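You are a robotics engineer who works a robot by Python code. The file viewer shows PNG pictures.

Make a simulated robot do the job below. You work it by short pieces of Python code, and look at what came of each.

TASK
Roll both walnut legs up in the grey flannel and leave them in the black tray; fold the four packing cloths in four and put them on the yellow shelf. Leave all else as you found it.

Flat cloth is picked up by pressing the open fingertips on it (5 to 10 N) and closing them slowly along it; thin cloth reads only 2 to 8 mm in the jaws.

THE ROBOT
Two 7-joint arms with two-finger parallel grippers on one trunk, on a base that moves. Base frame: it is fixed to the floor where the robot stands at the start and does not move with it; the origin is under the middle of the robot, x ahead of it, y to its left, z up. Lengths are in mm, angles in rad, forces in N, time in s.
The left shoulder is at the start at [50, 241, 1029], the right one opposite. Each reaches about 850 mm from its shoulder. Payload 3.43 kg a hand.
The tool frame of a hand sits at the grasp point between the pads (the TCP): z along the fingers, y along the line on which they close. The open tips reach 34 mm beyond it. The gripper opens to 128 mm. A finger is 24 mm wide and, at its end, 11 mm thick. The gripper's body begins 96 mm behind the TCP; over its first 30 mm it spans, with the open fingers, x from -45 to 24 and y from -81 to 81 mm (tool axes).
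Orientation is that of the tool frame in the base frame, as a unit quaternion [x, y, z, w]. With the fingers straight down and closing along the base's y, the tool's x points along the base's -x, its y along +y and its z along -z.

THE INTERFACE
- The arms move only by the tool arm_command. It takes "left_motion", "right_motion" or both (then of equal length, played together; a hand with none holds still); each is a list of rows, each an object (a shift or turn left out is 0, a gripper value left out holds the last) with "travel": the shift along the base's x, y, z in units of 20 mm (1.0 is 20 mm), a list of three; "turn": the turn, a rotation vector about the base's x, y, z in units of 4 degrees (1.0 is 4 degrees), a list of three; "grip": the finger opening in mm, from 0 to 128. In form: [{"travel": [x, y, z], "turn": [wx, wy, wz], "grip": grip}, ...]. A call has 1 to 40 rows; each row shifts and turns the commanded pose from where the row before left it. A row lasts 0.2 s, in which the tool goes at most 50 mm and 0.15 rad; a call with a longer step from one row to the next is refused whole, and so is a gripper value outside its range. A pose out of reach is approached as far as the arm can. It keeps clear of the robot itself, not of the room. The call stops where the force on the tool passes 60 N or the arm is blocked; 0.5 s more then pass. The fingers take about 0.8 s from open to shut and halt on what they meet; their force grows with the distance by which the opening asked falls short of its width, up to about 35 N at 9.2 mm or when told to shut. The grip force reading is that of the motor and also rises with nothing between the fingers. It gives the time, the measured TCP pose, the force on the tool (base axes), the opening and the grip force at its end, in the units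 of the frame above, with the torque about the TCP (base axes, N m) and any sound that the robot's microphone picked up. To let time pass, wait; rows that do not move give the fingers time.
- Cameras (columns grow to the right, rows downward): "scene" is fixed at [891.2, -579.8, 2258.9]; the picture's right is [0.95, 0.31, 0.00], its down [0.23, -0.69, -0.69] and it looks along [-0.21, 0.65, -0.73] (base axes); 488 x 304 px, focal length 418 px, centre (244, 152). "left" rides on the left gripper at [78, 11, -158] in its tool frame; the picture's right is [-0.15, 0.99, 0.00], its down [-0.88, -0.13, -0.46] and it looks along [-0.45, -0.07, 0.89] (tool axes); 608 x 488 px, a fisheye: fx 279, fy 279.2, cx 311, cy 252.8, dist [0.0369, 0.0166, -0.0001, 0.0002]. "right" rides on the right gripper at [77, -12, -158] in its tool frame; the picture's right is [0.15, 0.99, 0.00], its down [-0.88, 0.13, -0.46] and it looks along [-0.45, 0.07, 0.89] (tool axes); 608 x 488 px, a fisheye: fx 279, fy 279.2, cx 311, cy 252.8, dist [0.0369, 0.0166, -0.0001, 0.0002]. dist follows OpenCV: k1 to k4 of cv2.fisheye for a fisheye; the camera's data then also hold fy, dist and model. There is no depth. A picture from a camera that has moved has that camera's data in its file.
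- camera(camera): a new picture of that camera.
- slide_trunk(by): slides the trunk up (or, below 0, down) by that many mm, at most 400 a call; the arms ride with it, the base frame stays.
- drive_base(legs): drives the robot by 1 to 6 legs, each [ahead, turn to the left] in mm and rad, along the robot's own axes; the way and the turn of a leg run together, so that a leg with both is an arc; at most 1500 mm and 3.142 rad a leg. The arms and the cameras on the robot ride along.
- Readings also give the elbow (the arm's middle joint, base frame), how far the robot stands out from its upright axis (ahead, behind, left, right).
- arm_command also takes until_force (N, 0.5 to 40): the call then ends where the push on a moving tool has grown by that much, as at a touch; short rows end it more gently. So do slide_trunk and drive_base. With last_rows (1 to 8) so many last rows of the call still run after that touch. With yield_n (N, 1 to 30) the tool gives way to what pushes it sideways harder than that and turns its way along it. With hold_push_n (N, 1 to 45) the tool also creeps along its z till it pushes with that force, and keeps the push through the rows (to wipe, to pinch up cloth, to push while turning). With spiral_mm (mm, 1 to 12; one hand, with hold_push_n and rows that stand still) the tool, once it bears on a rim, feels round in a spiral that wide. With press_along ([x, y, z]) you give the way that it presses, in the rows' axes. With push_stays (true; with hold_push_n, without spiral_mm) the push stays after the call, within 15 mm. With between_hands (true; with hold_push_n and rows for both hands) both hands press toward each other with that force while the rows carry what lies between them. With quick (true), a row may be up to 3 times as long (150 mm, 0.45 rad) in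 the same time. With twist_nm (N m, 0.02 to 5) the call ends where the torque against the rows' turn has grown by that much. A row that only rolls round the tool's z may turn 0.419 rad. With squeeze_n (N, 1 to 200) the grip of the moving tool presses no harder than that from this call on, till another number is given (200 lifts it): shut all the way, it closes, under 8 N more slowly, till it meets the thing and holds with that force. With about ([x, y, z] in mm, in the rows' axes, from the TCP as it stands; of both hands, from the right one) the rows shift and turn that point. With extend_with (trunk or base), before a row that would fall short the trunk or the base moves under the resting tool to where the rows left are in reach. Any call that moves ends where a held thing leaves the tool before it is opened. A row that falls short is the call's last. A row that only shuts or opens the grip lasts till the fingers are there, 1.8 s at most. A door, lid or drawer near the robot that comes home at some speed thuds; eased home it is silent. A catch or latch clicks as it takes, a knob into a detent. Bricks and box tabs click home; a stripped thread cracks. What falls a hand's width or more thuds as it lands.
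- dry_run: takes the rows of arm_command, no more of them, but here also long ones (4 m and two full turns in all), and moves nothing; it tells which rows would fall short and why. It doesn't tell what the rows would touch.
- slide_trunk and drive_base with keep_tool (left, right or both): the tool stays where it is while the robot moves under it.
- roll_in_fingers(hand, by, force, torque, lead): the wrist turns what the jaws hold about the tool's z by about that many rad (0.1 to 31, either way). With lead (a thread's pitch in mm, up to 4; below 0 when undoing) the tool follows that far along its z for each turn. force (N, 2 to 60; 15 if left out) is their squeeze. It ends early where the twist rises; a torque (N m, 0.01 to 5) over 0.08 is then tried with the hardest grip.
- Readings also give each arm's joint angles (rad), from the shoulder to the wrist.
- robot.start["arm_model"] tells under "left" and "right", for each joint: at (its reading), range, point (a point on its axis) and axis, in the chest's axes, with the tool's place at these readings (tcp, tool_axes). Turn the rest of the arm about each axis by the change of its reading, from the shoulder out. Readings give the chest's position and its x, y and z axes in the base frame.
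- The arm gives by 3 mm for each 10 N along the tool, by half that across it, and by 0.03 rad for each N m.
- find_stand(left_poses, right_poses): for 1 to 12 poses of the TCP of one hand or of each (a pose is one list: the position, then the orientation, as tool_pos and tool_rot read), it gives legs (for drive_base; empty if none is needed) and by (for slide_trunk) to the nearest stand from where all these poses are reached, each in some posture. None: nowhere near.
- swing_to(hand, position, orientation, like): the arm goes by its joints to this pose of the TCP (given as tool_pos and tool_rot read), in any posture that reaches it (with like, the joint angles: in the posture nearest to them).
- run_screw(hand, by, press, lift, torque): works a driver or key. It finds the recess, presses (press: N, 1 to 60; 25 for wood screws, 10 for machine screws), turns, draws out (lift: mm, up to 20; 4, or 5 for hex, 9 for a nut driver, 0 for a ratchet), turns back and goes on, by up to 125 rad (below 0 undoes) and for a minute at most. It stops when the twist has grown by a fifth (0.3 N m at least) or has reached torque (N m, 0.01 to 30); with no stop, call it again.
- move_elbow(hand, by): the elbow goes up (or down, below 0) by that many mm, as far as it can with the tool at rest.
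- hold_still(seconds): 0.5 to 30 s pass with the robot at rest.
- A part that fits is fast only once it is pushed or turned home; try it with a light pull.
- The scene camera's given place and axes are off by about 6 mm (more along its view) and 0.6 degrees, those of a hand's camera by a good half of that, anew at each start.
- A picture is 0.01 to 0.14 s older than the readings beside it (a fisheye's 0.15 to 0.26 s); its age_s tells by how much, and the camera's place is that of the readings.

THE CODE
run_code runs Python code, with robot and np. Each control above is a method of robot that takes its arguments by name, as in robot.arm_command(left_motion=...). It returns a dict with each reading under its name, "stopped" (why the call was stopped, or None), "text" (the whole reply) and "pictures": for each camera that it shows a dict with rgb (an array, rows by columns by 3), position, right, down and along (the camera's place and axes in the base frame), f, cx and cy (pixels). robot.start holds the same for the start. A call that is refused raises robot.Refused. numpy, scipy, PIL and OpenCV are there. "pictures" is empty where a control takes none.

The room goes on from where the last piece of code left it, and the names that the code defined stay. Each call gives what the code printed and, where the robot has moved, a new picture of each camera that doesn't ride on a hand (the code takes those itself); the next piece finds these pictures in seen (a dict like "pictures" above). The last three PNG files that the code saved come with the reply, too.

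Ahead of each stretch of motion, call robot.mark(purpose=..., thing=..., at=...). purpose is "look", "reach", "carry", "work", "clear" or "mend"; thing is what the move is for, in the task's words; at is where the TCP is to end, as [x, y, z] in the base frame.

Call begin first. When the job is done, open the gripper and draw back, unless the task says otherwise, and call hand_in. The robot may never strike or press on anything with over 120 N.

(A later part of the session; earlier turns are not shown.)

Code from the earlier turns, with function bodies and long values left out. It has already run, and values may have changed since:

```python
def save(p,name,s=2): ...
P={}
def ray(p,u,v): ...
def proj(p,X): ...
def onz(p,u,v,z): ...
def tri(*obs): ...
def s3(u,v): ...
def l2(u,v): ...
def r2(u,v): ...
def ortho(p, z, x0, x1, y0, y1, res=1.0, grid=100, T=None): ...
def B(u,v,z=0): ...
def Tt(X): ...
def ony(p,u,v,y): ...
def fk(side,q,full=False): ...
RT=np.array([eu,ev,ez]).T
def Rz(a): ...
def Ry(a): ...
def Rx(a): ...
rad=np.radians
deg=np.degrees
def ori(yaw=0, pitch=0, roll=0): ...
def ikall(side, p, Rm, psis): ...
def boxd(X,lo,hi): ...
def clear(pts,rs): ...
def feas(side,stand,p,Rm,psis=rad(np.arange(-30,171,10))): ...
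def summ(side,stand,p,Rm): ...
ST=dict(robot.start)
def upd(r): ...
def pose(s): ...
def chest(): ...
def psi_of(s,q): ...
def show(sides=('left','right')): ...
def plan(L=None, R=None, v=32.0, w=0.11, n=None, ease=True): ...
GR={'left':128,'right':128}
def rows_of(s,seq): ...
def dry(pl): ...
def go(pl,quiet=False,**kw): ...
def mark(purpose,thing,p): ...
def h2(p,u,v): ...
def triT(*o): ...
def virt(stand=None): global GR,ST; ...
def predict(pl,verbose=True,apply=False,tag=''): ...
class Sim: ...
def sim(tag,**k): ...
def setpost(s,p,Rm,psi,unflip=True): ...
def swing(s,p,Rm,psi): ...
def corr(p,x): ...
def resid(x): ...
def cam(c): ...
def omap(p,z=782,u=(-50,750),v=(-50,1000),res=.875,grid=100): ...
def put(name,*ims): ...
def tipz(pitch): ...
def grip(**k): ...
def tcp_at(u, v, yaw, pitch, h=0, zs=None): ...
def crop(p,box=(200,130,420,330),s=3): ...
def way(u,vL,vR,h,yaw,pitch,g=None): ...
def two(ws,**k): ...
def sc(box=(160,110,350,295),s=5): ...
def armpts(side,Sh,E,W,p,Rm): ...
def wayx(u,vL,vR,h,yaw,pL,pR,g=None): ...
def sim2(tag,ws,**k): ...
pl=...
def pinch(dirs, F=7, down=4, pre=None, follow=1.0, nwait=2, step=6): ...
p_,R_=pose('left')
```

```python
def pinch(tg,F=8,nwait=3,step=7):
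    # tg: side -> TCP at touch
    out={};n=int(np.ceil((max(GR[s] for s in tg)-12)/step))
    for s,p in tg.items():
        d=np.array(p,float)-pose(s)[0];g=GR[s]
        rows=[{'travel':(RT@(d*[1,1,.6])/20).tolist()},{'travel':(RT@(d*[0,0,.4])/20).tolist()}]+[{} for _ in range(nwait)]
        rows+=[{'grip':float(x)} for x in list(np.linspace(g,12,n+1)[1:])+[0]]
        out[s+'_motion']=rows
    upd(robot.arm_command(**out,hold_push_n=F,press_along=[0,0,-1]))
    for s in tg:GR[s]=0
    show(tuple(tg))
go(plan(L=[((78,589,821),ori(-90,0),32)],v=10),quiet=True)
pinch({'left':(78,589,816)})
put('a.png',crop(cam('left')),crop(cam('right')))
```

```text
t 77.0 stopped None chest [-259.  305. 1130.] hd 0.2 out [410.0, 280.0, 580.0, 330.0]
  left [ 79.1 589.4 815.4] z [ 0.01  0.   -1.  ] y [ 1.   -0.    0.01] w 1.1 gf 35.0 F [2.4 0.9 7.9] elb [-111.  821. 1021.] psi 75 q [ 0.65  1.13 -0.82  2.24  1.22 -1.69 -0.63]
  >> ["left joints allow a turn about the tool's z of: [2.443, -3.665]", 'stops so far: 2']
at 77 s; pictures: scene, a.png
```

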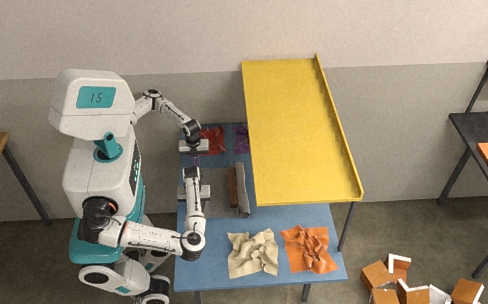

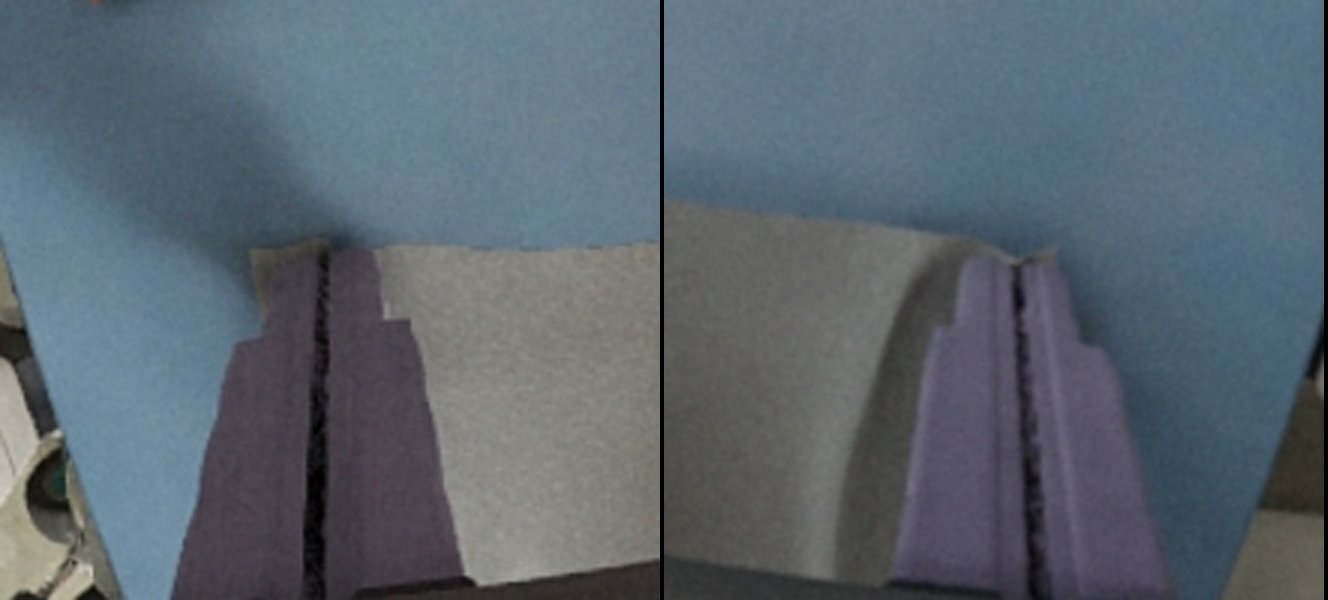

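```python
pl=two([wayx(84,589,328,14,90,0,0),wayx(112,589,327,52,90,2,8),wayx(155,589,327,88,90,8,16),wayx(215,589,327,98,90,20,25),wayx(275,589,327,70,90,34,34)],v=[8,20,22,22,22])
predict(pl);mark('work','grey flannel',pl['left'][-1][0]);go(pl)
put('a.png',cam('left')['rgb'],cam('right')['rgb']);put('b.png',sc())
```

```text
n15 L w24 s3 t113 b141 j6:0.15 e0 D520 psi54 | R w535 s4 t113 b73 j6:0.37 e0 D501 psi66 | gap157
t 80.5 stopped None chest [-258.  306. 1129.] hd 0.2 out [600.0, 280.0, 530.0, 410.0]
  left [273.8 598.1 882. ] z [-0.01 -0.56 -0.83] y [ 1.   -0.01 -0.  ] w 1.1 gf 34.9 F [ 2.1 -1.1 -2.1] elb [ -17.  763. 1016.] psi 57 q [ 0.97  0.81 -0.68  1.24  1.62 -1.68 -1.29]
  right [276.1 316.7 883. ] z [ 0.    0.56 -0.83] y [-1. -0. -0.] w 1.4 gf 35.4 F [-0.6  0.2 -0.3] elb [  71.  -29. 1029.] psi 65 q [ 1.2   0.37 -1.14  1.35  1.54 -1.31 -0.72]
  >> ["left joints allow a turn about the tool's z of: [1.571, -4.189]", "right joints allow a turn about the tool's z of: [3.665, -2.269]", 'stops so far: 2']
at 80 s; pictures: scene, a.png, b.png
```

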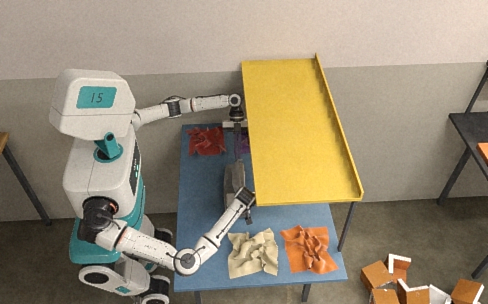

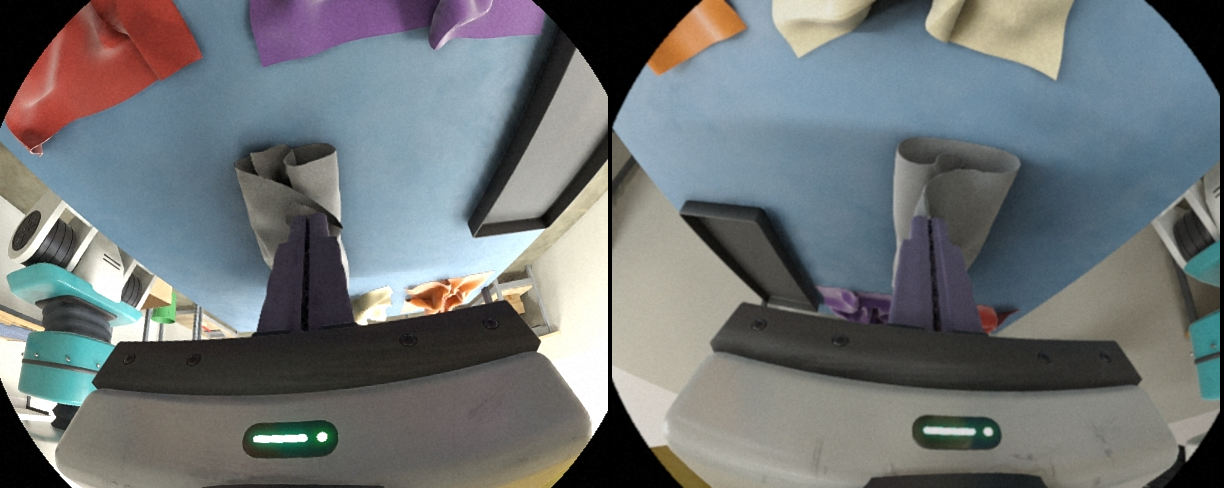

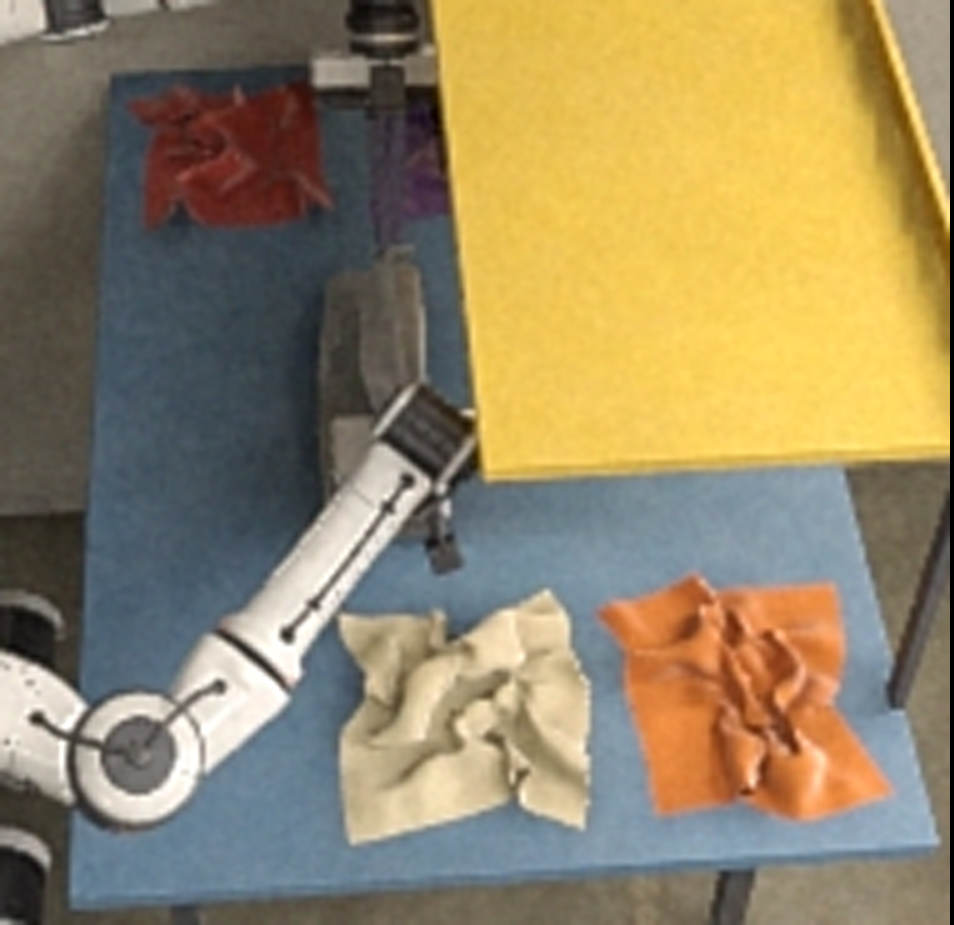

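```python
pl=two([wayx(320,591,324,56,90,33,33),wayx(346,592,323,38,90,30,30),wayx(350,592,323,14,90,26,26)],v=[20,14,10])
predict(pl)
if dry(pl):
    mark('work','grey flannel',pl['left'][-1][0]);go(pl)
    put('a.png',cam('left')['rgb'],cam('right')['rgb']);put('b.png',sc())
```

```text
n9 L w88 s5 t120 b115 j6:0.32 e0 D586 psi55 | R w601 s5 t120 b60 j2:0.48 e0 D584 psi66 | gap287
 dry: every row is in reach
t 82.8 stopped None chest [-258.  306. 1130.] hd 0.2 out [670.0, 280.0, 460.0, 320.0]
  left [350.  596.  830.4] z [ 0.01 -0.43 -0.9 ] y [1.   0.01 0.  ] w 1.1 gf 35.5 F [ 0.5 -0.   0.3] elb [  48.  692. 1034.] psi 55 q [ 1.17  0.53 -0.82  0.72  1.39 -1.61 -1.5 ]
  right [349.5 319.8 830.7] z [ 0.    0.44 -0.9 ] y [-1.  0. -0.] w 1.4 gf 34.9 F [ 0.1 -1.  -1. ] elb [  92.   59. 1049.] psi 66 q [ 1.28  0.08 -1.21  0.74  1.51 -1.32 -1.01]
  >> ["left joints allow a turn about the tool's z of: [1.396, -4.538]", "right joints allow a turn about the tool's z of: [4.014, -1.92]", 'stops so far: 2']
at 83 s; pictures: scene, a.png, b.png
```

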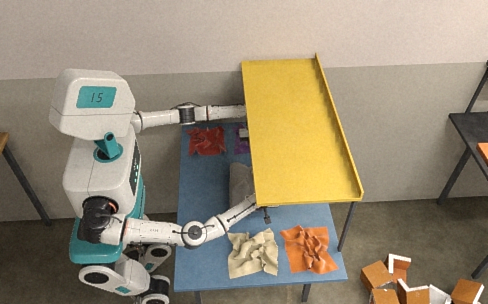

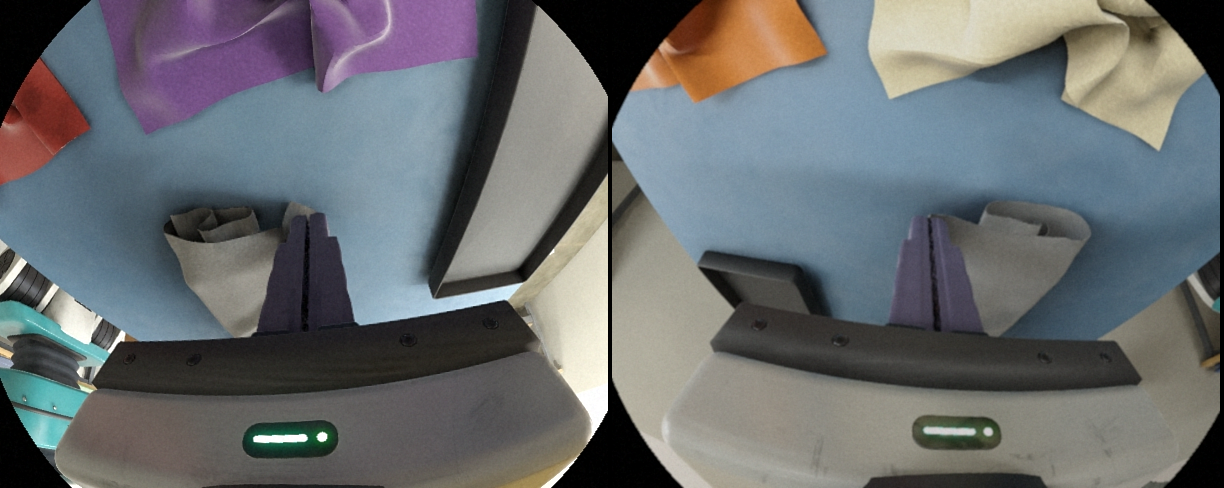

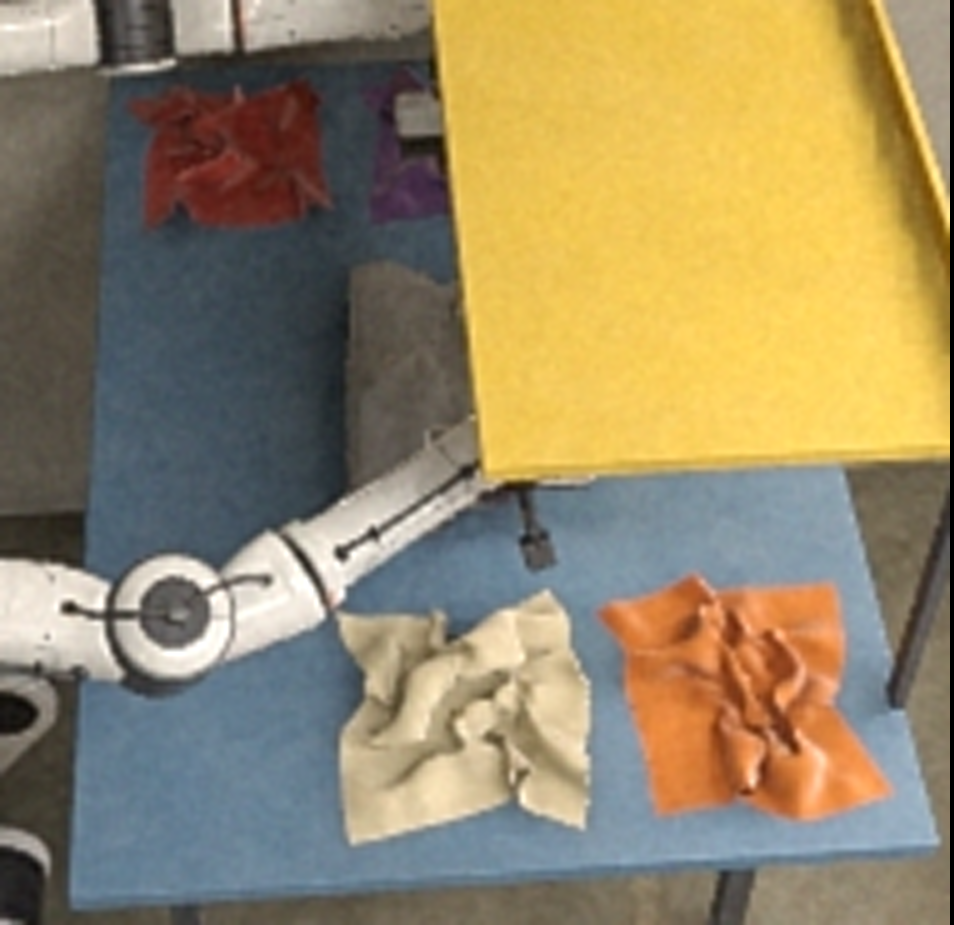

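```python
mark('clear','grey flannel',(372,596,850));grip(left=18,right=18)
pl=plan(L=[(tcp_at(366,592,-78,27,15),ori(-78,27)),(tcp_at(378,590,-68,30,45),ori(-68,30)),((310,545,868),ori(-82,33),100),((266,490,866),ori(-90,30),100)],
        R=[(tcp_at(366,323,78,27,15),ori(78,27)),(tcp_at(378,321,68,30,45),ori(68,30)),((290,250,880),ori(50,32),36),((190,190,900),ori(35,28),36)],v=[10,16,28,28])
predict(pl)
if dry(pl):
    mark('reach','flannel roll',(266,490,866));go(pl)
    put('a.png',cam('left')['rgb'],cam('right')['rgb']);put('b.png',sc());put('c.png',omap(P['left'],790,(150,450),(250,650),.6,50),omap(P['right'],790,(150,450),(250,650),.6,50))
```

```text
t 83.5 stopped None chest [-258.  306. 1130.] hd 0.2 out [670.0, 280.0, 460.0, 320.0]
  left [350.4 595.7 830.9] z [ 0.   -0.44 -0.9 ] y [1. 0. 0.] w 18.0 gf 0.0 F [ 0.9  0.1 -0.3] elb [  49.  691. 1035.] psi 55 q [ 1.17  0.53 -0.82  0.71  1.39 -1.62 -1.52]
  right [349.4 319.4 830.8] z [ 0.    0.44 -0.9 ] y [-1.  0. -0.] w 18.4 gf 0.0 F [ 0.6 -0.9 -1.9] elb [  92.   59. 1049.] psi 66 q [ 1.28  0.08 -1.2   0.74  1.5  -1.32 -1.  ]
  >> ["left joints allow a turn about the tool's z of: [1.396, -4.538]", "right joints allow a turn about the tool's z of: [4.014, -1.92]", 'stops so far: 2']
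          n14 L w109 s13 t120 b115 j6:0.41 e0 D585 psi56 | R w588 s8 t120 b61 j4:0.32 e0 D582 psi75 | gap259
 dry: every row is in reach
t 86.8 stopped None chest [-258.  306. 1130.] hd 0.2 out [590.0, 280.0, 500.0, 530.0]
  left [265.2 490.1 865.5] z [ 0.   -0.51 -0.86] y [1.   0.01 0.  ] w 99.4 gf 0.0 F [ 0.4  1.1 -2.2] elb [  0. 733. 995.] psi 56 q [ 0.94  0.68 -0.76  1.46  1.5  -1.58 -1.  ]
  right [190.1 189.1 900.2] z [ 0.39  0.27 -0.88] y [-0.57  0.82  0.  ] w 36.4 gf 0.0 F [ 2.1  1.3 -0.5] elb [-1.000e+00 -1.540e+02  1.053e+03] psi 76 q [ 1.18  0.84 -1.21  2.2   1.09 -1.38  0.69]
  >> ["left joints allow a turn about the tool's z of: [1.92, -4.014]", "right joints allow a turn about the tool's z of: [2.793, -3.84]", 'stops so far: 2']
at 87 s; pictures: scene, a.png, b.png, c.png
```

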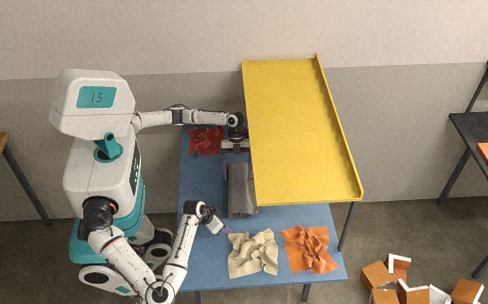

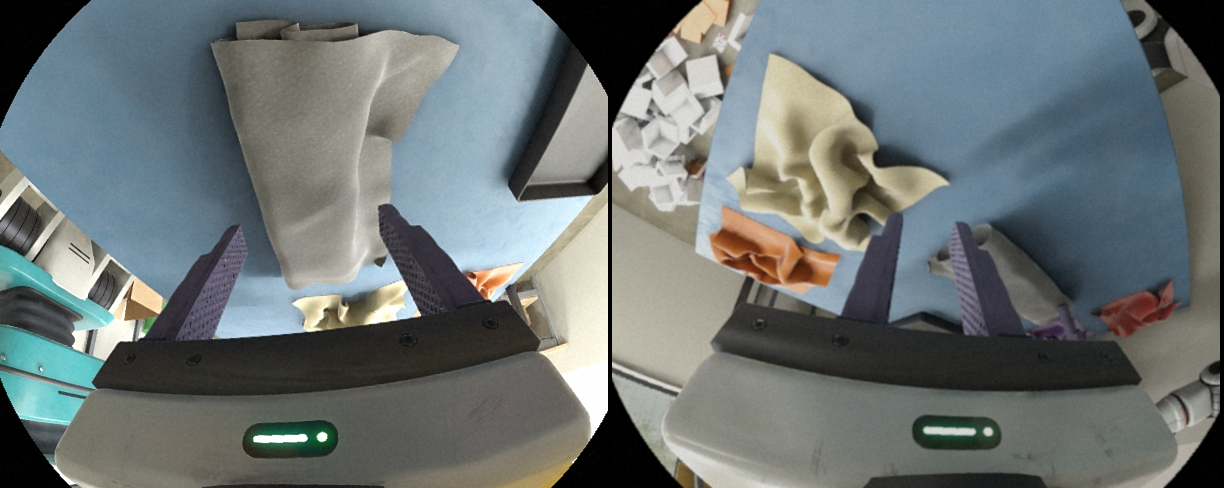

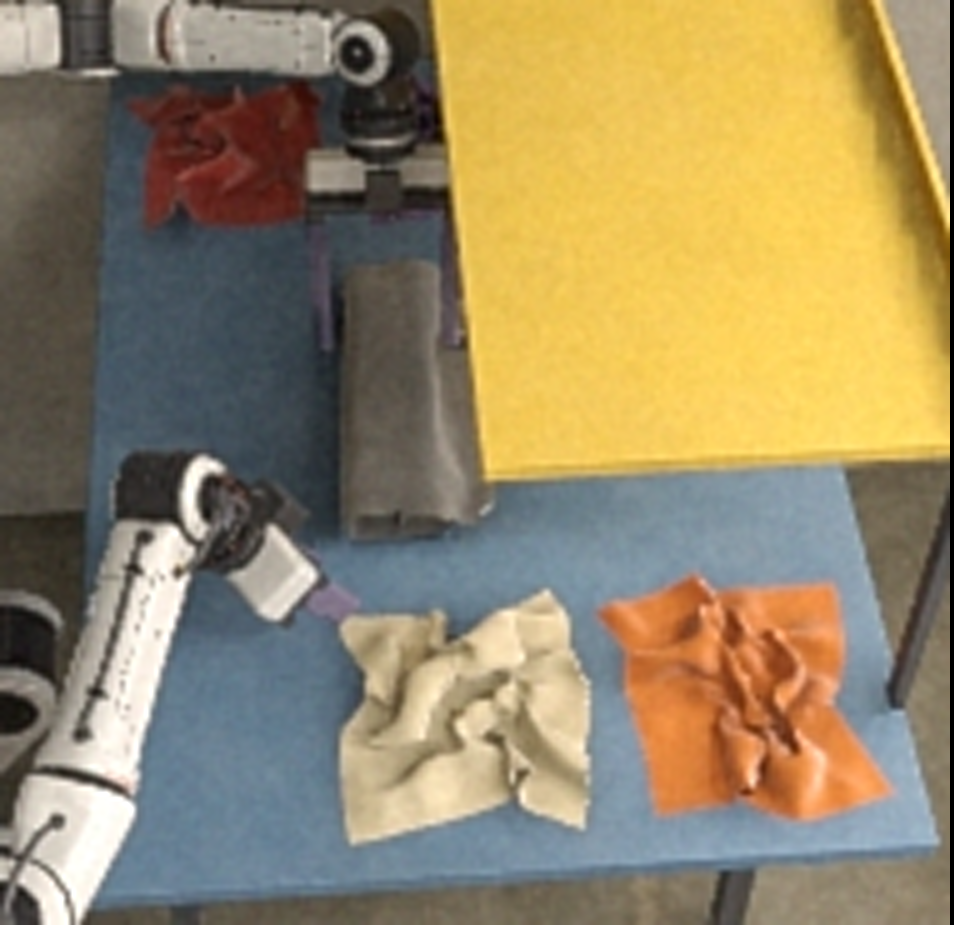

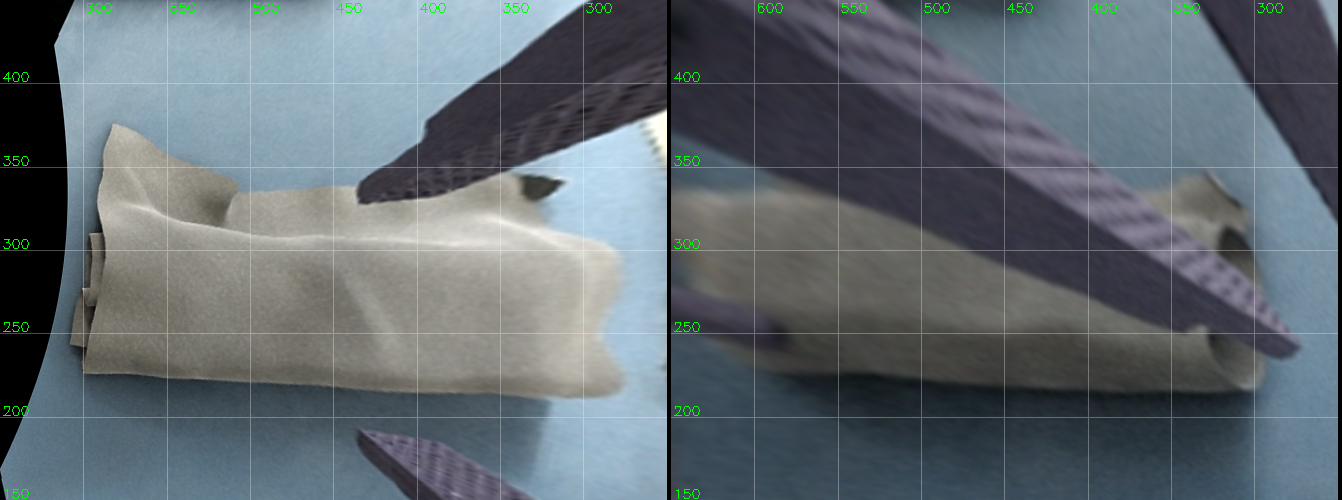

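```python
put('a.png',crop(P['left'],(200,0,480,310),4))
put('b.png',crop(P['right'],(290,190,500,350),5))
```

```text
at 87 s; pictures: a.png, b.png
```

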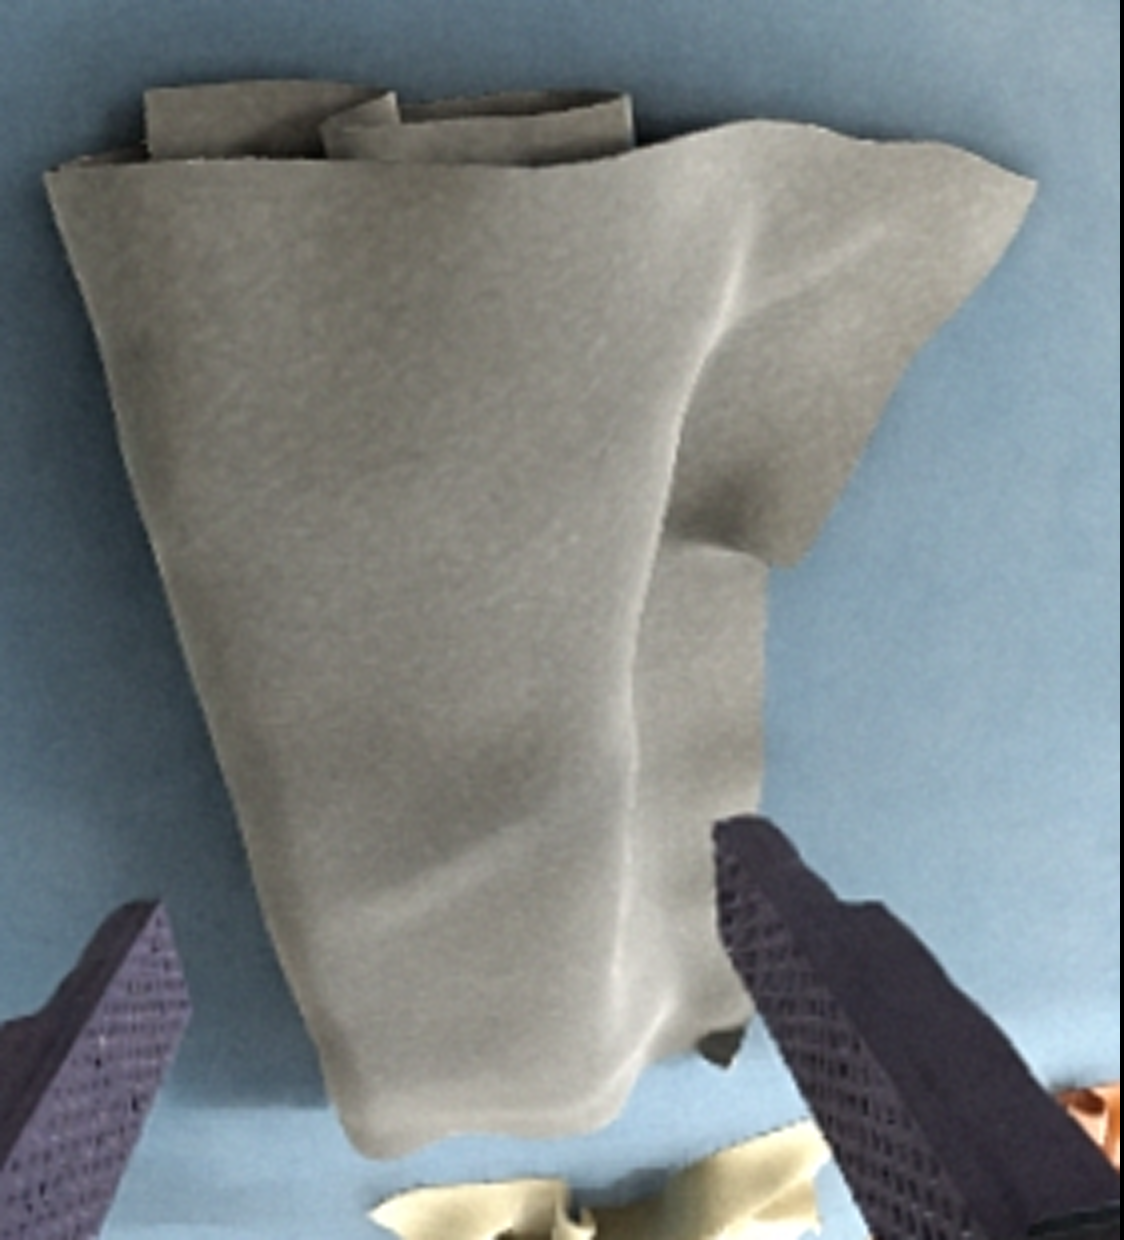

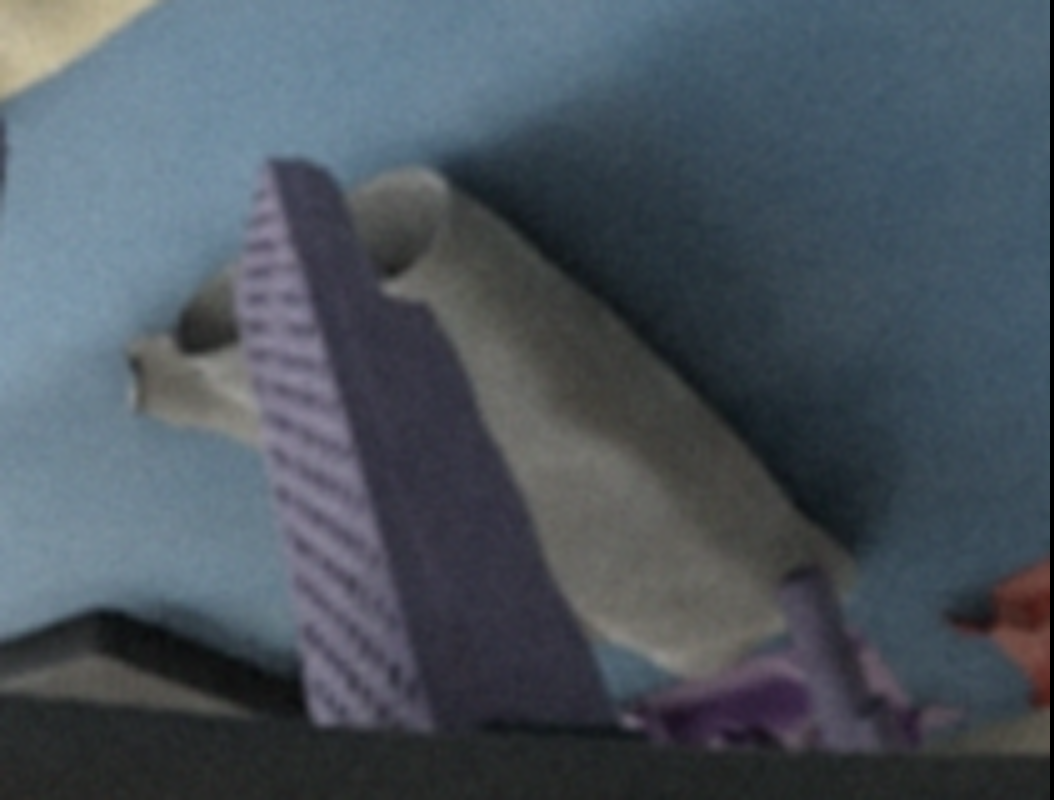

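```python
def bund(u,v,h,lean,tilt):
    # bundle centre at (u,v), its underside h above the table
    Rm=Ry(-rad(tilt))@ori(-90,lean);R0=ori(-90,lean)
    off=R0.T@(np.array([0,0,781+17.])-tcp_at(0,0,-90,lean,4)*[0,0,1]-np.array([0,-np.sin(rad(lean))*24,0])*-1)
    return (np.array([u,v,781+17+h])-Rm@off,Rm)
for hd,lean,tl in [(-45,-25,10),(-55,-25,8),(-55,-15,8),(-50,-30,10),(-50,25,15)]:
  with Sim():
    print(hd,lean,tl);virt((-258,306,hd,1130));print('  ',pose('left')[0].round(),pose('right')[0].round())
    sim('grasp',L=[bund(264,454,50,lean,0),bund(264,454,0,lean,0)])
    sim('tray',L=[bund(275,460,30,lean,0),bund(400,560,38,lean,tl+5),bund(505,606,38,lean,tl+5),bund(538,606,28,lean,tl+2),bund(552,606,8,lean,tl)])
print(bund(264,454,0,-25,0)[0])
```

```text
-45 -25 10
   [241.  65. 866.] [-24. -94. 901.]
 grasp    n15 L w193 s-19 t102 b137 j6:0.08 e0 D465 psi92 | gap282
 tray     n13 L w182 s-12 t99 b175 j6:0.14 e0 D573 psi74 | gap366
-55 -25 8
   [192. -18. 866.] [ -97. -128.  901.]
 grasp    n18 L w246 s-12 t102 b137 j4:0.28 e0 D464 psi124 | gap281
 tray     n13 L w257 s-42 t101 b170 j4:0.32 e0 D566 psi104 | gap366
-55 -15 8
   [192. -18. 866.] [ -97. -128.  901.]
 grasp    n18 L w245 s-14 t111 b137 j4:0.26 e0 D463 psi137 | gap282
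 tray     n13 L w248 s-42 t110 b162 j4:0.29 e0 D570 psi115 | gap366
-50 -30 10
   [219.  22. 866.] [ -60. -113.  901.]
 grasp    n17 L w218 s-15 t96 b136 j6:0.14 e0 D465 psi100 | gap281
 tray     n13 L w217 s-26 t93 b182 j6:0.19 e0 D565 psi83 | gap366
-50 25 15
   [219.  22. 866.] [ -60. -113.  901.]
 grasp    n17 L w189 s-7 t111 b138 j5:0.23 e0 D463 psi143 | gap285
 tray     n13 L w124 s-16 t100 b158 j4:0.06 e2 D615 psi-49 | gap366
[264.         443.85716172 820.8858839 ]
at 87 s; pictures: none, as the robot has not moved
```

```python
def simbase(to,keep,n=10,tag='base'):
    C,Rc=chest();a=np.array([C[0],C[1],deg(np.arctan2(Rc[1,0],Rc[0,0])),C[2]]);tg={s:pose(s) for s in keep}
    for f in np.linspace(0,1,n+1)[1:]:
        virt(a+(np.array(to,float)-a)*f)
        predict({s:[(*tg[s],0)] for s in keep},apply=True,verbose=f in(.5,1),tag=tag)
for hd,lean,tl,z in [(-45,-25,10,1130),(-45,-25,10,1060),(-50,-30,8,1060),(-40,-30,14,1080)]:
  with Sim():
    print(hd,lean,tl,z)
    sim('grasp',L=[bund(264,460,42,5,0),bund(264,454,0,lean,0)])
    simbase((-258,306,hd,z),['left'])
    sim('tray',L=[bund(275,460,25,lean,0),bund(400,560,34,lean,tl+5),bund(505,606,36,lean,tl+5),bund(538,606,28,lean,tl+2),bund(552,606,8,lean,tl)])
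```

```text
-45 -25 10 1130
 grasp    n11 L w116 s2 t102 b72 j6:0.04 e0 D523 psi71 | gap112
 base     n1 L w221 s53 t102 b142 j6:0.03 e0 D429 psi80 | gap259
 base     n1 L w217 s42 t102 b187 j6:0.24 e0 D344 psi97 | gap366
 tray     n13 L w174 s-3 t99 b178 j6:0.20 e0 D573 psi91 | gap366
-45 -25 10 1060
 grasp    n11 L w116 s2 t102 b72 j6:0.04 e0 D523 psi71 | gap112
 base     n1 L w218 s53 t102 b145 j6:0.04 e0 D422 psi85 | gap263
 base     n1 L w210 s53 t102 b187 j6:0.07 e0 D332 psi92 | gap366
 tray     n13 L w166 s16 t99 b181 j6:0.02 e0 D566 psi100 | gap366
-50 -30 8 1060
 grasp    n12 L w116 s2 t96 b66 j6:0.03 e0 D533 psi75 | gap97
 base     n1 L w235 s63 t96 b147 j6:0.04 e0 D422 psi90 | gap263
 base     n1 L w229 s56 t96 b188 j6:0.03 e0 D323 psi94 | gap366
 tray     n13 L w194 s11 t96 b183 j6:0.02 e0 D565 psi79 | gap366
-40 -30 14 1080
 grasp    n12 L w116 s2 t96 b66 j6:0.03 e0 D533 psi75 | gap97
 base     n1 L w239 s63 t96 b133 j6:0.03 e0 D444 psi88 | gap228
 base     n1 L w229 s55 t96 b179 j6:0.03 e0 D359 psi92 | gap366
 tray     n13 L w169 s23 t88 b172 j6:0.03 e0 D565 psi101 | gap366
at 87 s; pictures: none, as the robot has not moved
```

```python
for hd,lean,tl,z in [(-45,0,12,1130),(-45,-10,12,1130),(-50,-10,10,1130),(-45,8,14,1130),(-45,0,12,1080)]:
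  with Sim():
    print(hd,lean,tl,z)
    sim('grasp',L=[bund(264,462,38,18,0),bund(264,454,0,lean,0)])
    simbase((-258,306,hd,z),['left'])
    sim('tray',L=[bund(280,462,20,lean,10),bund(400,560,36,lean,tl+16),bund(505,606,42,lean,tl+14),bund(538,606,32,lean,tl+7),bund(552,606,11,lean,tl)])
```

```text
-45 0 12 1130
 grasp    n7 L w116 s11 t115 b102 j6:0.25 e0 D488 psi63 | gap191
 base     n1 L w140 s35 t115 b166 j6:0.34 e0 D395 psi75 | gap341
 base     n1 L w169 s35 t115 b182 j4:0.36 e0 D325 psi119 | gap366
 tray     n14 L w157 s-29 t110 b169 j4:0.24 e0 D579 psi89 | gap366
-45 -10 12 1130
 grasp    n8 L w117 s11 t113 b91 j6:0.16 e0 D499 psi66 | gap163
 base     n1 L w172 s37 t113 b156 j6:0.17 e0 D404 psi74 | gap314
 base     n1 L w178 s37 t113 b187 j4:0.37 e0 D327 psi107 | gap366
 tray     n14 L w155 s-24 t109 b177 j4:0.24 e0 D568 psi87 | gap366
-50 -10 10 1130
 grasp    n8 L w117 s11 t113 b91 j6:0.16 e0 D499 psi66 | gap163
 base     n1 L w169 s37 t113 b162 j6:0.19 e0 D394 psi76 | gap331
 base     n1 L w199 s36 t113 b182 j4:0.32 e0 D315 psi118 | gap366
 tray     n14 L w182 s-39 t112 b168 j4:0.20 e0 D570 psi100 | gap366
-45 8 14 1130
 grasp    n6 L w116 s12 t117 b109 j6:0.33 e0 D482 psi61 | gap208
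 base     n1 L w117 s36 t117 b172 j6:0.48 e0 D392 psi77 | gap358
 base     n1 L w171 s36 t117 b176 j4:0.38 e0 D329 psi128 | gap366
 tray     n14 L w153 s-20 t108 b164 j4:0.26 e0 D583 psi98 | gap366
-45 0 12 1080
 grasp    n7 L w116 s11 t115 b102 j6:0.25 e0 D488 psi63 | gap191
 base     n1 L w140 s35 t115 b166 j6:0.28 e0 D391 psi74 | gap337
 base     n1 L w159 s35 t115 b178 j4:0.33 e0 D317 psi115 | gap366
 tray     n14 L w143 s-10 t110 b164 j4:0.22 e0 D575 psi82 | gap366
at 87 s; pictures: none, as the robot has not moved
```

```python
for hd,lean,tl,z in [(-42,0,12,1130),(-42,-8,12,1130),(-48,-8,9,1130)]:
  with Sim():
    print(hd,lean,tl,z)
    sim('grasp',L=[bund(264,462,38,18,0),bund(264,454,0,lean,0)])
    sim('half',L=[bund(285,458,16,lean,6),bund(350,490,30,lean,18),bund(425,525,38,lean,24)])
    simbase((-258,306,hd,z),['left'])
    sim('tray',L=[bund(470,590,50,lean,tl+17),bund(510,606,42,lean,tl+14),bund(538,606,32,lean,tl+7),bund(552,606,11,lean,tl)])
```

```text
-42 0 12 1130
 grasp    n7 L w116 s11 t115 b102 j6:0.25 e0 D488 psi63 | gap191
 half     n8 L w161 s8 t119 b104 j6:0.27 e0 D533 psi64 | gap192
 base     n1 L w124 s9 t119 b169 j6:0.65 e0 D450 psi77 | gap366
 base     n1 L w144 s2 t119 b183 j4:0.63 e0 D391 psi115 | gap366
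 tray     n8 L w139 s-19 t112 b181 j2:0.63 e0 D583 psi82 | gap366
-42 -8 12 1130
 grasp    n8 L w117 s11 t114 b94 j6:0.18 e0 D496 psi65 | gap171
 half     n8 L w181 s8 t118 b95 j6:0.19 e0 D536 psi68 | gap172
 base     n1 L w143 s10 t118 b164 j6:0.53 e0 D451 psi77 | gap366
 base     n1 L w148 s6 t118 b187 j4:0.61 e0 D387 psi107 | gap366
 tray     n8 L w139 s-13 t111 b181 j4:0.62 e0 D575 psi85 | gap366
-48 -8 9 1130
 grasp    n8 L w117 s11 t114 b94 j6:0.18 e0 D496 psi65 | gap171
 half     n8 L w181 s8 t118 b95 j6:0.19 e0 D536 psi68 | gap172
 base     n1 L w139 s10 t118 b171 j6:0.55 e0 D440 psi80 | gap366
 base     n1 L w171 s-1 t118 b180 j4:0.56 e0 D375 psi118 | gap366
 tray     n8 L w166 s-29 t115 b177 j2:0.55 e0 D578 psi94 | gap366
at 87 s; pictures: none, as the robot has not moved
```

```python
for hd,lean,tl,ps in [(-40,0,13,45),(-40,5,13,40),(-35,0,16,45),(-35,0,16,None)]:
  with Sim():
    print(hd,lean,tl,ps)
    sim('grasp',L=[bund(264,462,38,18,0),bund(264,454,0,lean,0)])
    sim('half',L=[bund(285,458,16,lean,6),bund(350,490,30,lean,20),bund(440,530,42,lean,28)])
    if ps:setpost('left',*pose('left'),ps);print(Tt(ST['left_elbow']))
    simbase((-258,306,hd,1130),['left'])
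    sim('tray',L=[bund(480,590,52,lean,tl+16),bund(510,606,44,lean,tl+14),bund(538,606,33,lean,tl+7),bund(552,606,12,lean,tl)])
```

```text
-40 0 13 45
 grasp    n7 L w116 s11 t115 b102 j6:0.25 e0 D488 psi63 | gap191
 half     n8 L w154 s11 t116 b104 j6:0.27 e0 D532 psi65 | gap192
[4.81470484e-01 7.33327872e+02 9.95000000e+02]
 base     n1 L w152 s13 t116 b152 j6:0.52 e0 D453 psi56 | gap366
 base     n1 L w137 s13 t116 b176 j6:0.62 e0 D395 psi70 | gap366
 tray     n8 L w135 s-37 t111 b172 j1:0.03 e0 D582 psi147 | gap366
-40 5 13 40
 grasp    n6 L w116 s11 t116 b107 j6:0.30 e0 D484 psi62 | gap202
 half     n8 L w144 s11 t117 b108 j6:0.32 e0 D532 psi62 | gap202
[4.81470484e-01 7.33327872e+02 9.95000000e+02]
 base     n1 L w152 s13 t117 b151 j6:0.54 e0 D454 psi52 | gap366
 base     n1 L w141 s13 t117 b170 j6:0.62 e0 D400 psi63 | gap366
 tray     n8 L w140 s5 t113 b170 j6:0.60 e0 D588 psi60 | gap366
-35 0 16 45
 grasp    n7 L w116 s11 t115 b102 j6:0.25 e0 D488 psi63 | gap191
 half     n8 L w154 s11 t116 b104 j6:0.27 e0 D532 psi65 | gap192
[4.81470484e-01 7.33327872e+02 9.95000000e+02]
 base     n1 L w158 s13 t116 b145 j6:0.51 e0 D462 psi54 | gap366
 base     n1 L w117 s13 t116 b186 j4:0.69 e0 D406 psi84 | gap366
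 tray     n8 L w113 s-42 t107 b160 j1:0.05 e6 D580 psi158 | gap366
-35 0 16 None
 grasp    n7 L w116 s11 t115 b102 j6:0.25 e0 D488 psi63 | gap191
 half     n8 L w154 s11 t116 b104 j6:0.27 e0 D532 psi65 | gap192
 base     n1 L w127 s13 t116 b161 j6:0.70 e0 D462 psi74 | gap366
 base     n1 L w119 s13 t116 b188 j4:0.70 e0 D406 psi101 | gap366
 tray     n8 L w112 s6 t107 b172 j4:0.71 e0 D580 psi75 | gap366
at 87 s; pictures: none, as the robot has not moved
```

```python
LEAN=5
pl=plan(L=[(*bund(263,462,40,17,0),100),(*bund(263,454,2,LEAN,0),100)],v=16);predict(pl)
mark('reach','flannel roll',pl['left'][-1][0]);go(pl);grip(left=0)
put('a.png',cam('left')['rgb'],cam('right')['rgb'])
```

```text
n7 L w116 s10 t118 b107 j6:0.30 e0 D483 psi62 | gap201
t 88.7 stopped None chest [-258.  306. 1130.] hd 0.2 out [590.0, 280.0, 440.0, 530.0]
  left [263.7 455.9 822.3] z [-0.01 -0.08 -1.  ] y [ 1.   -0.   -0.01] w 99.4 gf 0.1 F [ 0.3 -1.6  0.2] elb [  45.  674. 1005.] psi 62 q [ 1.08  0.48 -1.04  1.44  1.16 -1.72 -0.76]
  >> ["left joints allow a turn about the tool's z of: [2.269, -4.014]", 'stops so far: 2']
t 89.9 stopped None chest [-258.  306. 1130.] hd 0.2 out [590.0, 280.0, 440.0, 530.0]
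  left [263.8 456.6 823. ] z [-0.01 -0.08 -1.  ] y [ 1.   -0.   -0.01] w 63.0 gf 33.2 F [ 0.4 -0.5  1.7] elb [  46.  675. 1005.] psi 62 q [ 1.08  0.48 -1.04  1.44  1.16 -1.72 -0.77]
  >> ["left joints allow a turn about the tool's z of: [2.269, -4.014]", 'stops so far: 2']
at 90 s; pictures: scene, a.png
```

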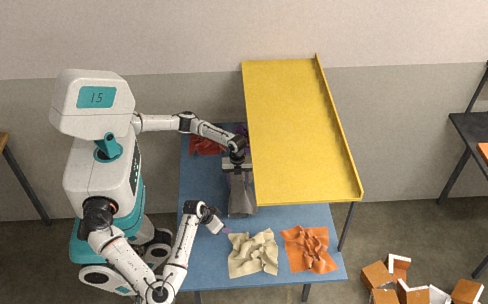

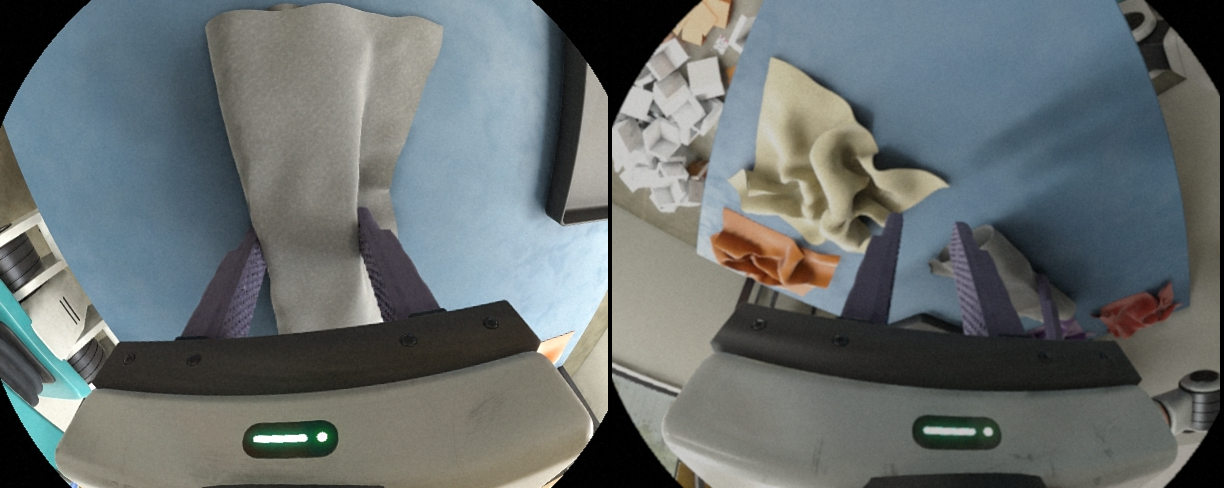

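```python
pl=plan(L=[bund(266,455,20,LEAN,7),bund(290,462,50,LEAN,20),bund(370,500,54,LEAN,30),bund(440,530,50,LEAN,31)],v=[12,20,26,26]);predict(pl)
mark('carry','flannel roll',bund(552,606,12,LEAN,13)[0]);go(pl)
put('a.png',cam('left')['rgb'],cam('right')['rgb']);put('b.png',crop(P['right'],(220,180,480,350),4))
```

```text
n12 L w126 s11 t119 b109 j6:0.30 e0 D520 psi63 | gap194
t 92.8 stopped None chest [-258.  306. 1130.] hd 0.2 out [740.0, 280.0, 460.0, 530.0]
  left [429.1 532.5 865.8] z [ 0.51 -0.09 -0.86] y [ 0.86 -0.    0.51] w 63.0 gf 32.5 F [ 0.8 -0.2 -2.6] elb [  45.  692. 1026.] psi 63 q [ 1.14  0.54 -1.    1.23  0.91 -1.23 -1.04]
  >> ["left joints allow a turn about the tool's z of: [2.094, -4.887]", 'stops so far: 2']
at 93 s; pictures: scene, a.png, b.png
```

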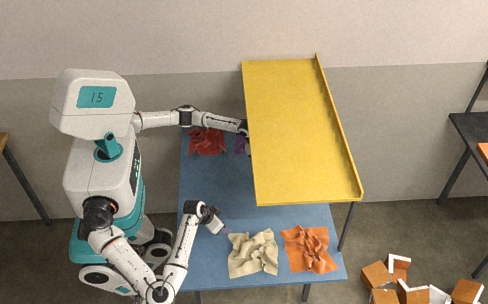

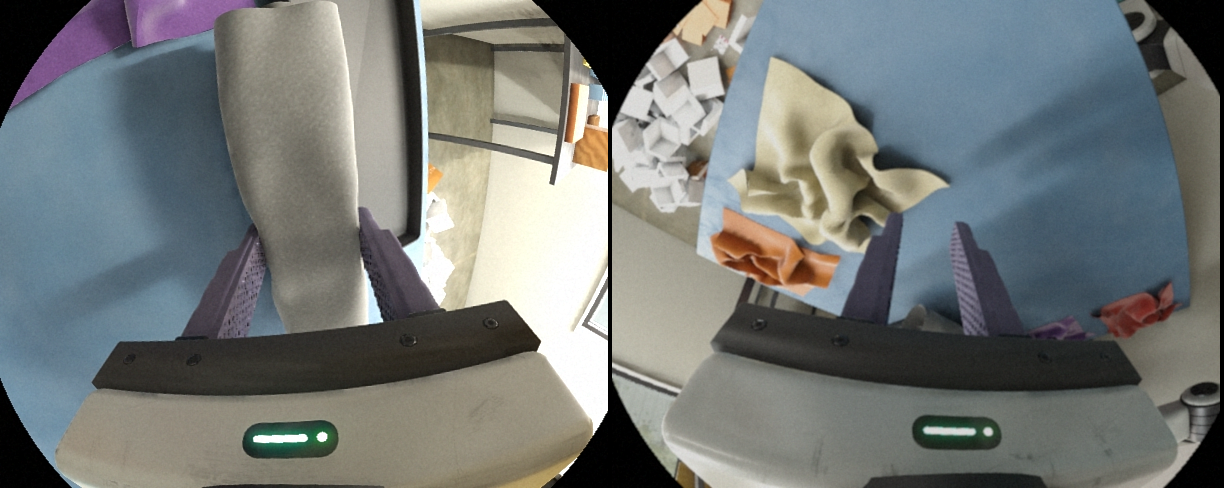

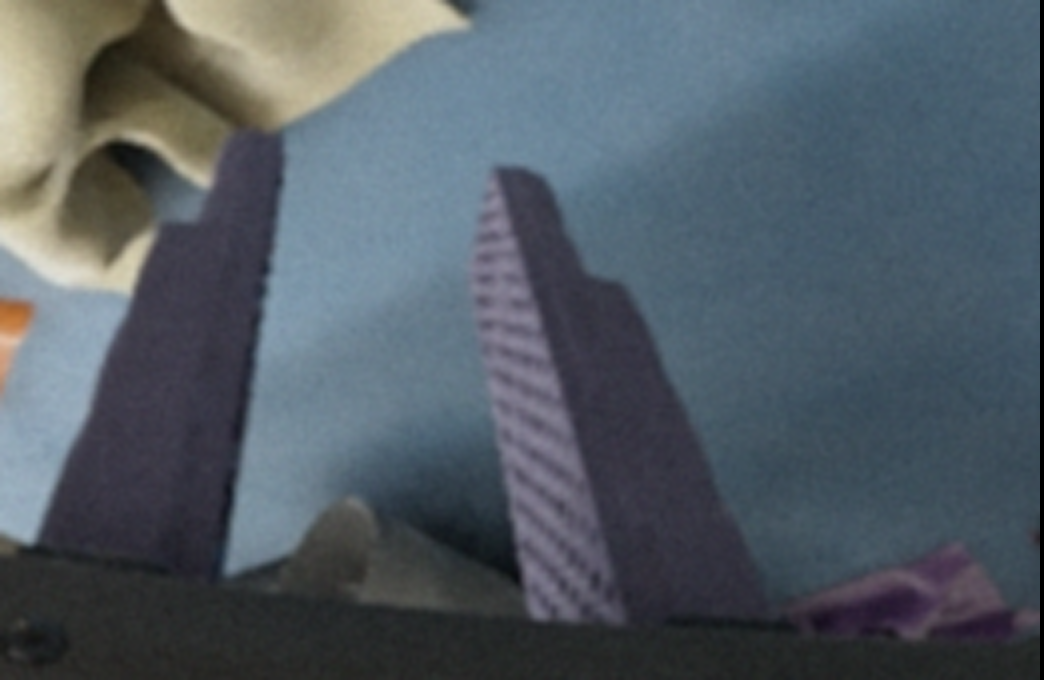

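```python
TR=[bund(470,572,58,LEAN,34),bund(497,606,54,LEAN,31),bund(522,608,42,LEAN,26),bund(542,608,30,LEAN,20),bund(553,608,13,LEAN,13)]
for ps in (30,38):
  with Sim():
    q=setpost('left',*pose('left'),ps);print(ps,q.round(2),(chest()[0]+chest()[1]@fk('left',q,True)[2][3]).round())
    simbase((-258,306,-42,1130),['left'])
    sim('tray',L=TR)
```

```text
30 [ 0.91  0.3  -0.44  1.23  0.51 -1.45 -1.3 ] [ 38. 630. 961.]
 base     n1 L w179 s12 t85 b138 j6:0.46 e0 D440 psi39 | gap366
 base     n1 L w189 s12 t79 b150 j6:0.45 e0 D387 psi44 | gap366
 tray     n8 L w178 s7 t81 b150 j6:0.46 e0 D587 psi50 | gap366
38 [ 0.95  0.37 -0.56  1.23  0.61 -1.41 -1.23] [ 39. 649. 974.]
 base     n1 L w150 s12 t113 b152 j6:0.55 e0 D440 psi50 | gap366
 base     n1 L w154 s12 t118 b161 j6:0.58 e0 D387 psi57 | gap366
 tray     n8 L w153 s7 t114 b161 j6:0.60 e0 D587 psi63 | gap366
at 93 s; pictures: none, as the robot has not moved
```

```python
upd(robot.move_elbow(hand='left',by=-58));show(('left',))
with Sim():
    simbase((-258,306,-42,1130),['left']);sim('tray',L=TR)
if psi_of('left',np.array(ST['left_joint angles']))<45:
    upd(robot.drive_base(legs=[[0,float(rad(-42))]],keep_tool='left'));show()
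    put('a.png',cam('left')['rgb'],cam('right')['rgb'])
    pl=plan(L=TR);predict(pl);dry(pl)
```

```text
t 94.0 stopped None chest [-258.  306. 1130.] hd 0.2 out [740.0, 280.0, 410.0, 530.0]
  left [428.6 531.8 865.4] z [ 0.51 -0.09 -0.85] y [ 0.86 -0.01  0.52] w 63.0 gf 32.6 F [ 0.7 -1.2 -3.9] elb [ 38. 645. 969.] psi 36 q [ 0.94  0.35 -0.54  1.24  0.58 -1.41 -1.24]
  >> ['stops so far: 2']
 base     n1 L w155 s13 t106 b149 j6:0.53 e0 D439 psi48 | gap366
 base     n1 L w161 s13 t110 b159 j6:0.56 e0 D386 psi54 | gap366
 tray     n8 L w158 s7 t111 b159 j6:0.57 e0 D587 psi61 | gap366
t 100.7 stopped None chest [-258.  306. 1129.] hd -41.8 out [490.0, 280.0, 670.0, 530.0]
  left [428.6 531.8 865.7] z [ 0.51 -0.09 -0.85] y [ 0.86 -0.    0.51] w 62.6 gf 31.8 F [ 1.1  0.5 -1.2] elb [ 61. 674. 948.] psi 51 q [-0.39  0.87  0.8   1.9   0.83 -1.5  -1.12]
  right [ -2.7 -80.6 899.7] z [ 0.47 -0.05 -0.88] y [0.12 0.99 0.01] w 36.4 gf 0.1 F [-1.1 -0.8 -1.2] elb [-374. -208. 1051.] psi 75 q [ 1.18  0.84 -1.21  2.2   1.09 -1.38  0.68]
  >> ['stops so far: 2']
          n8 L w167 s7 t98 b156 j6:0.53 e0 D587 psi57 | gap366
 dry: every row is in reach
at 101 s; pictures: scene, a.png
```

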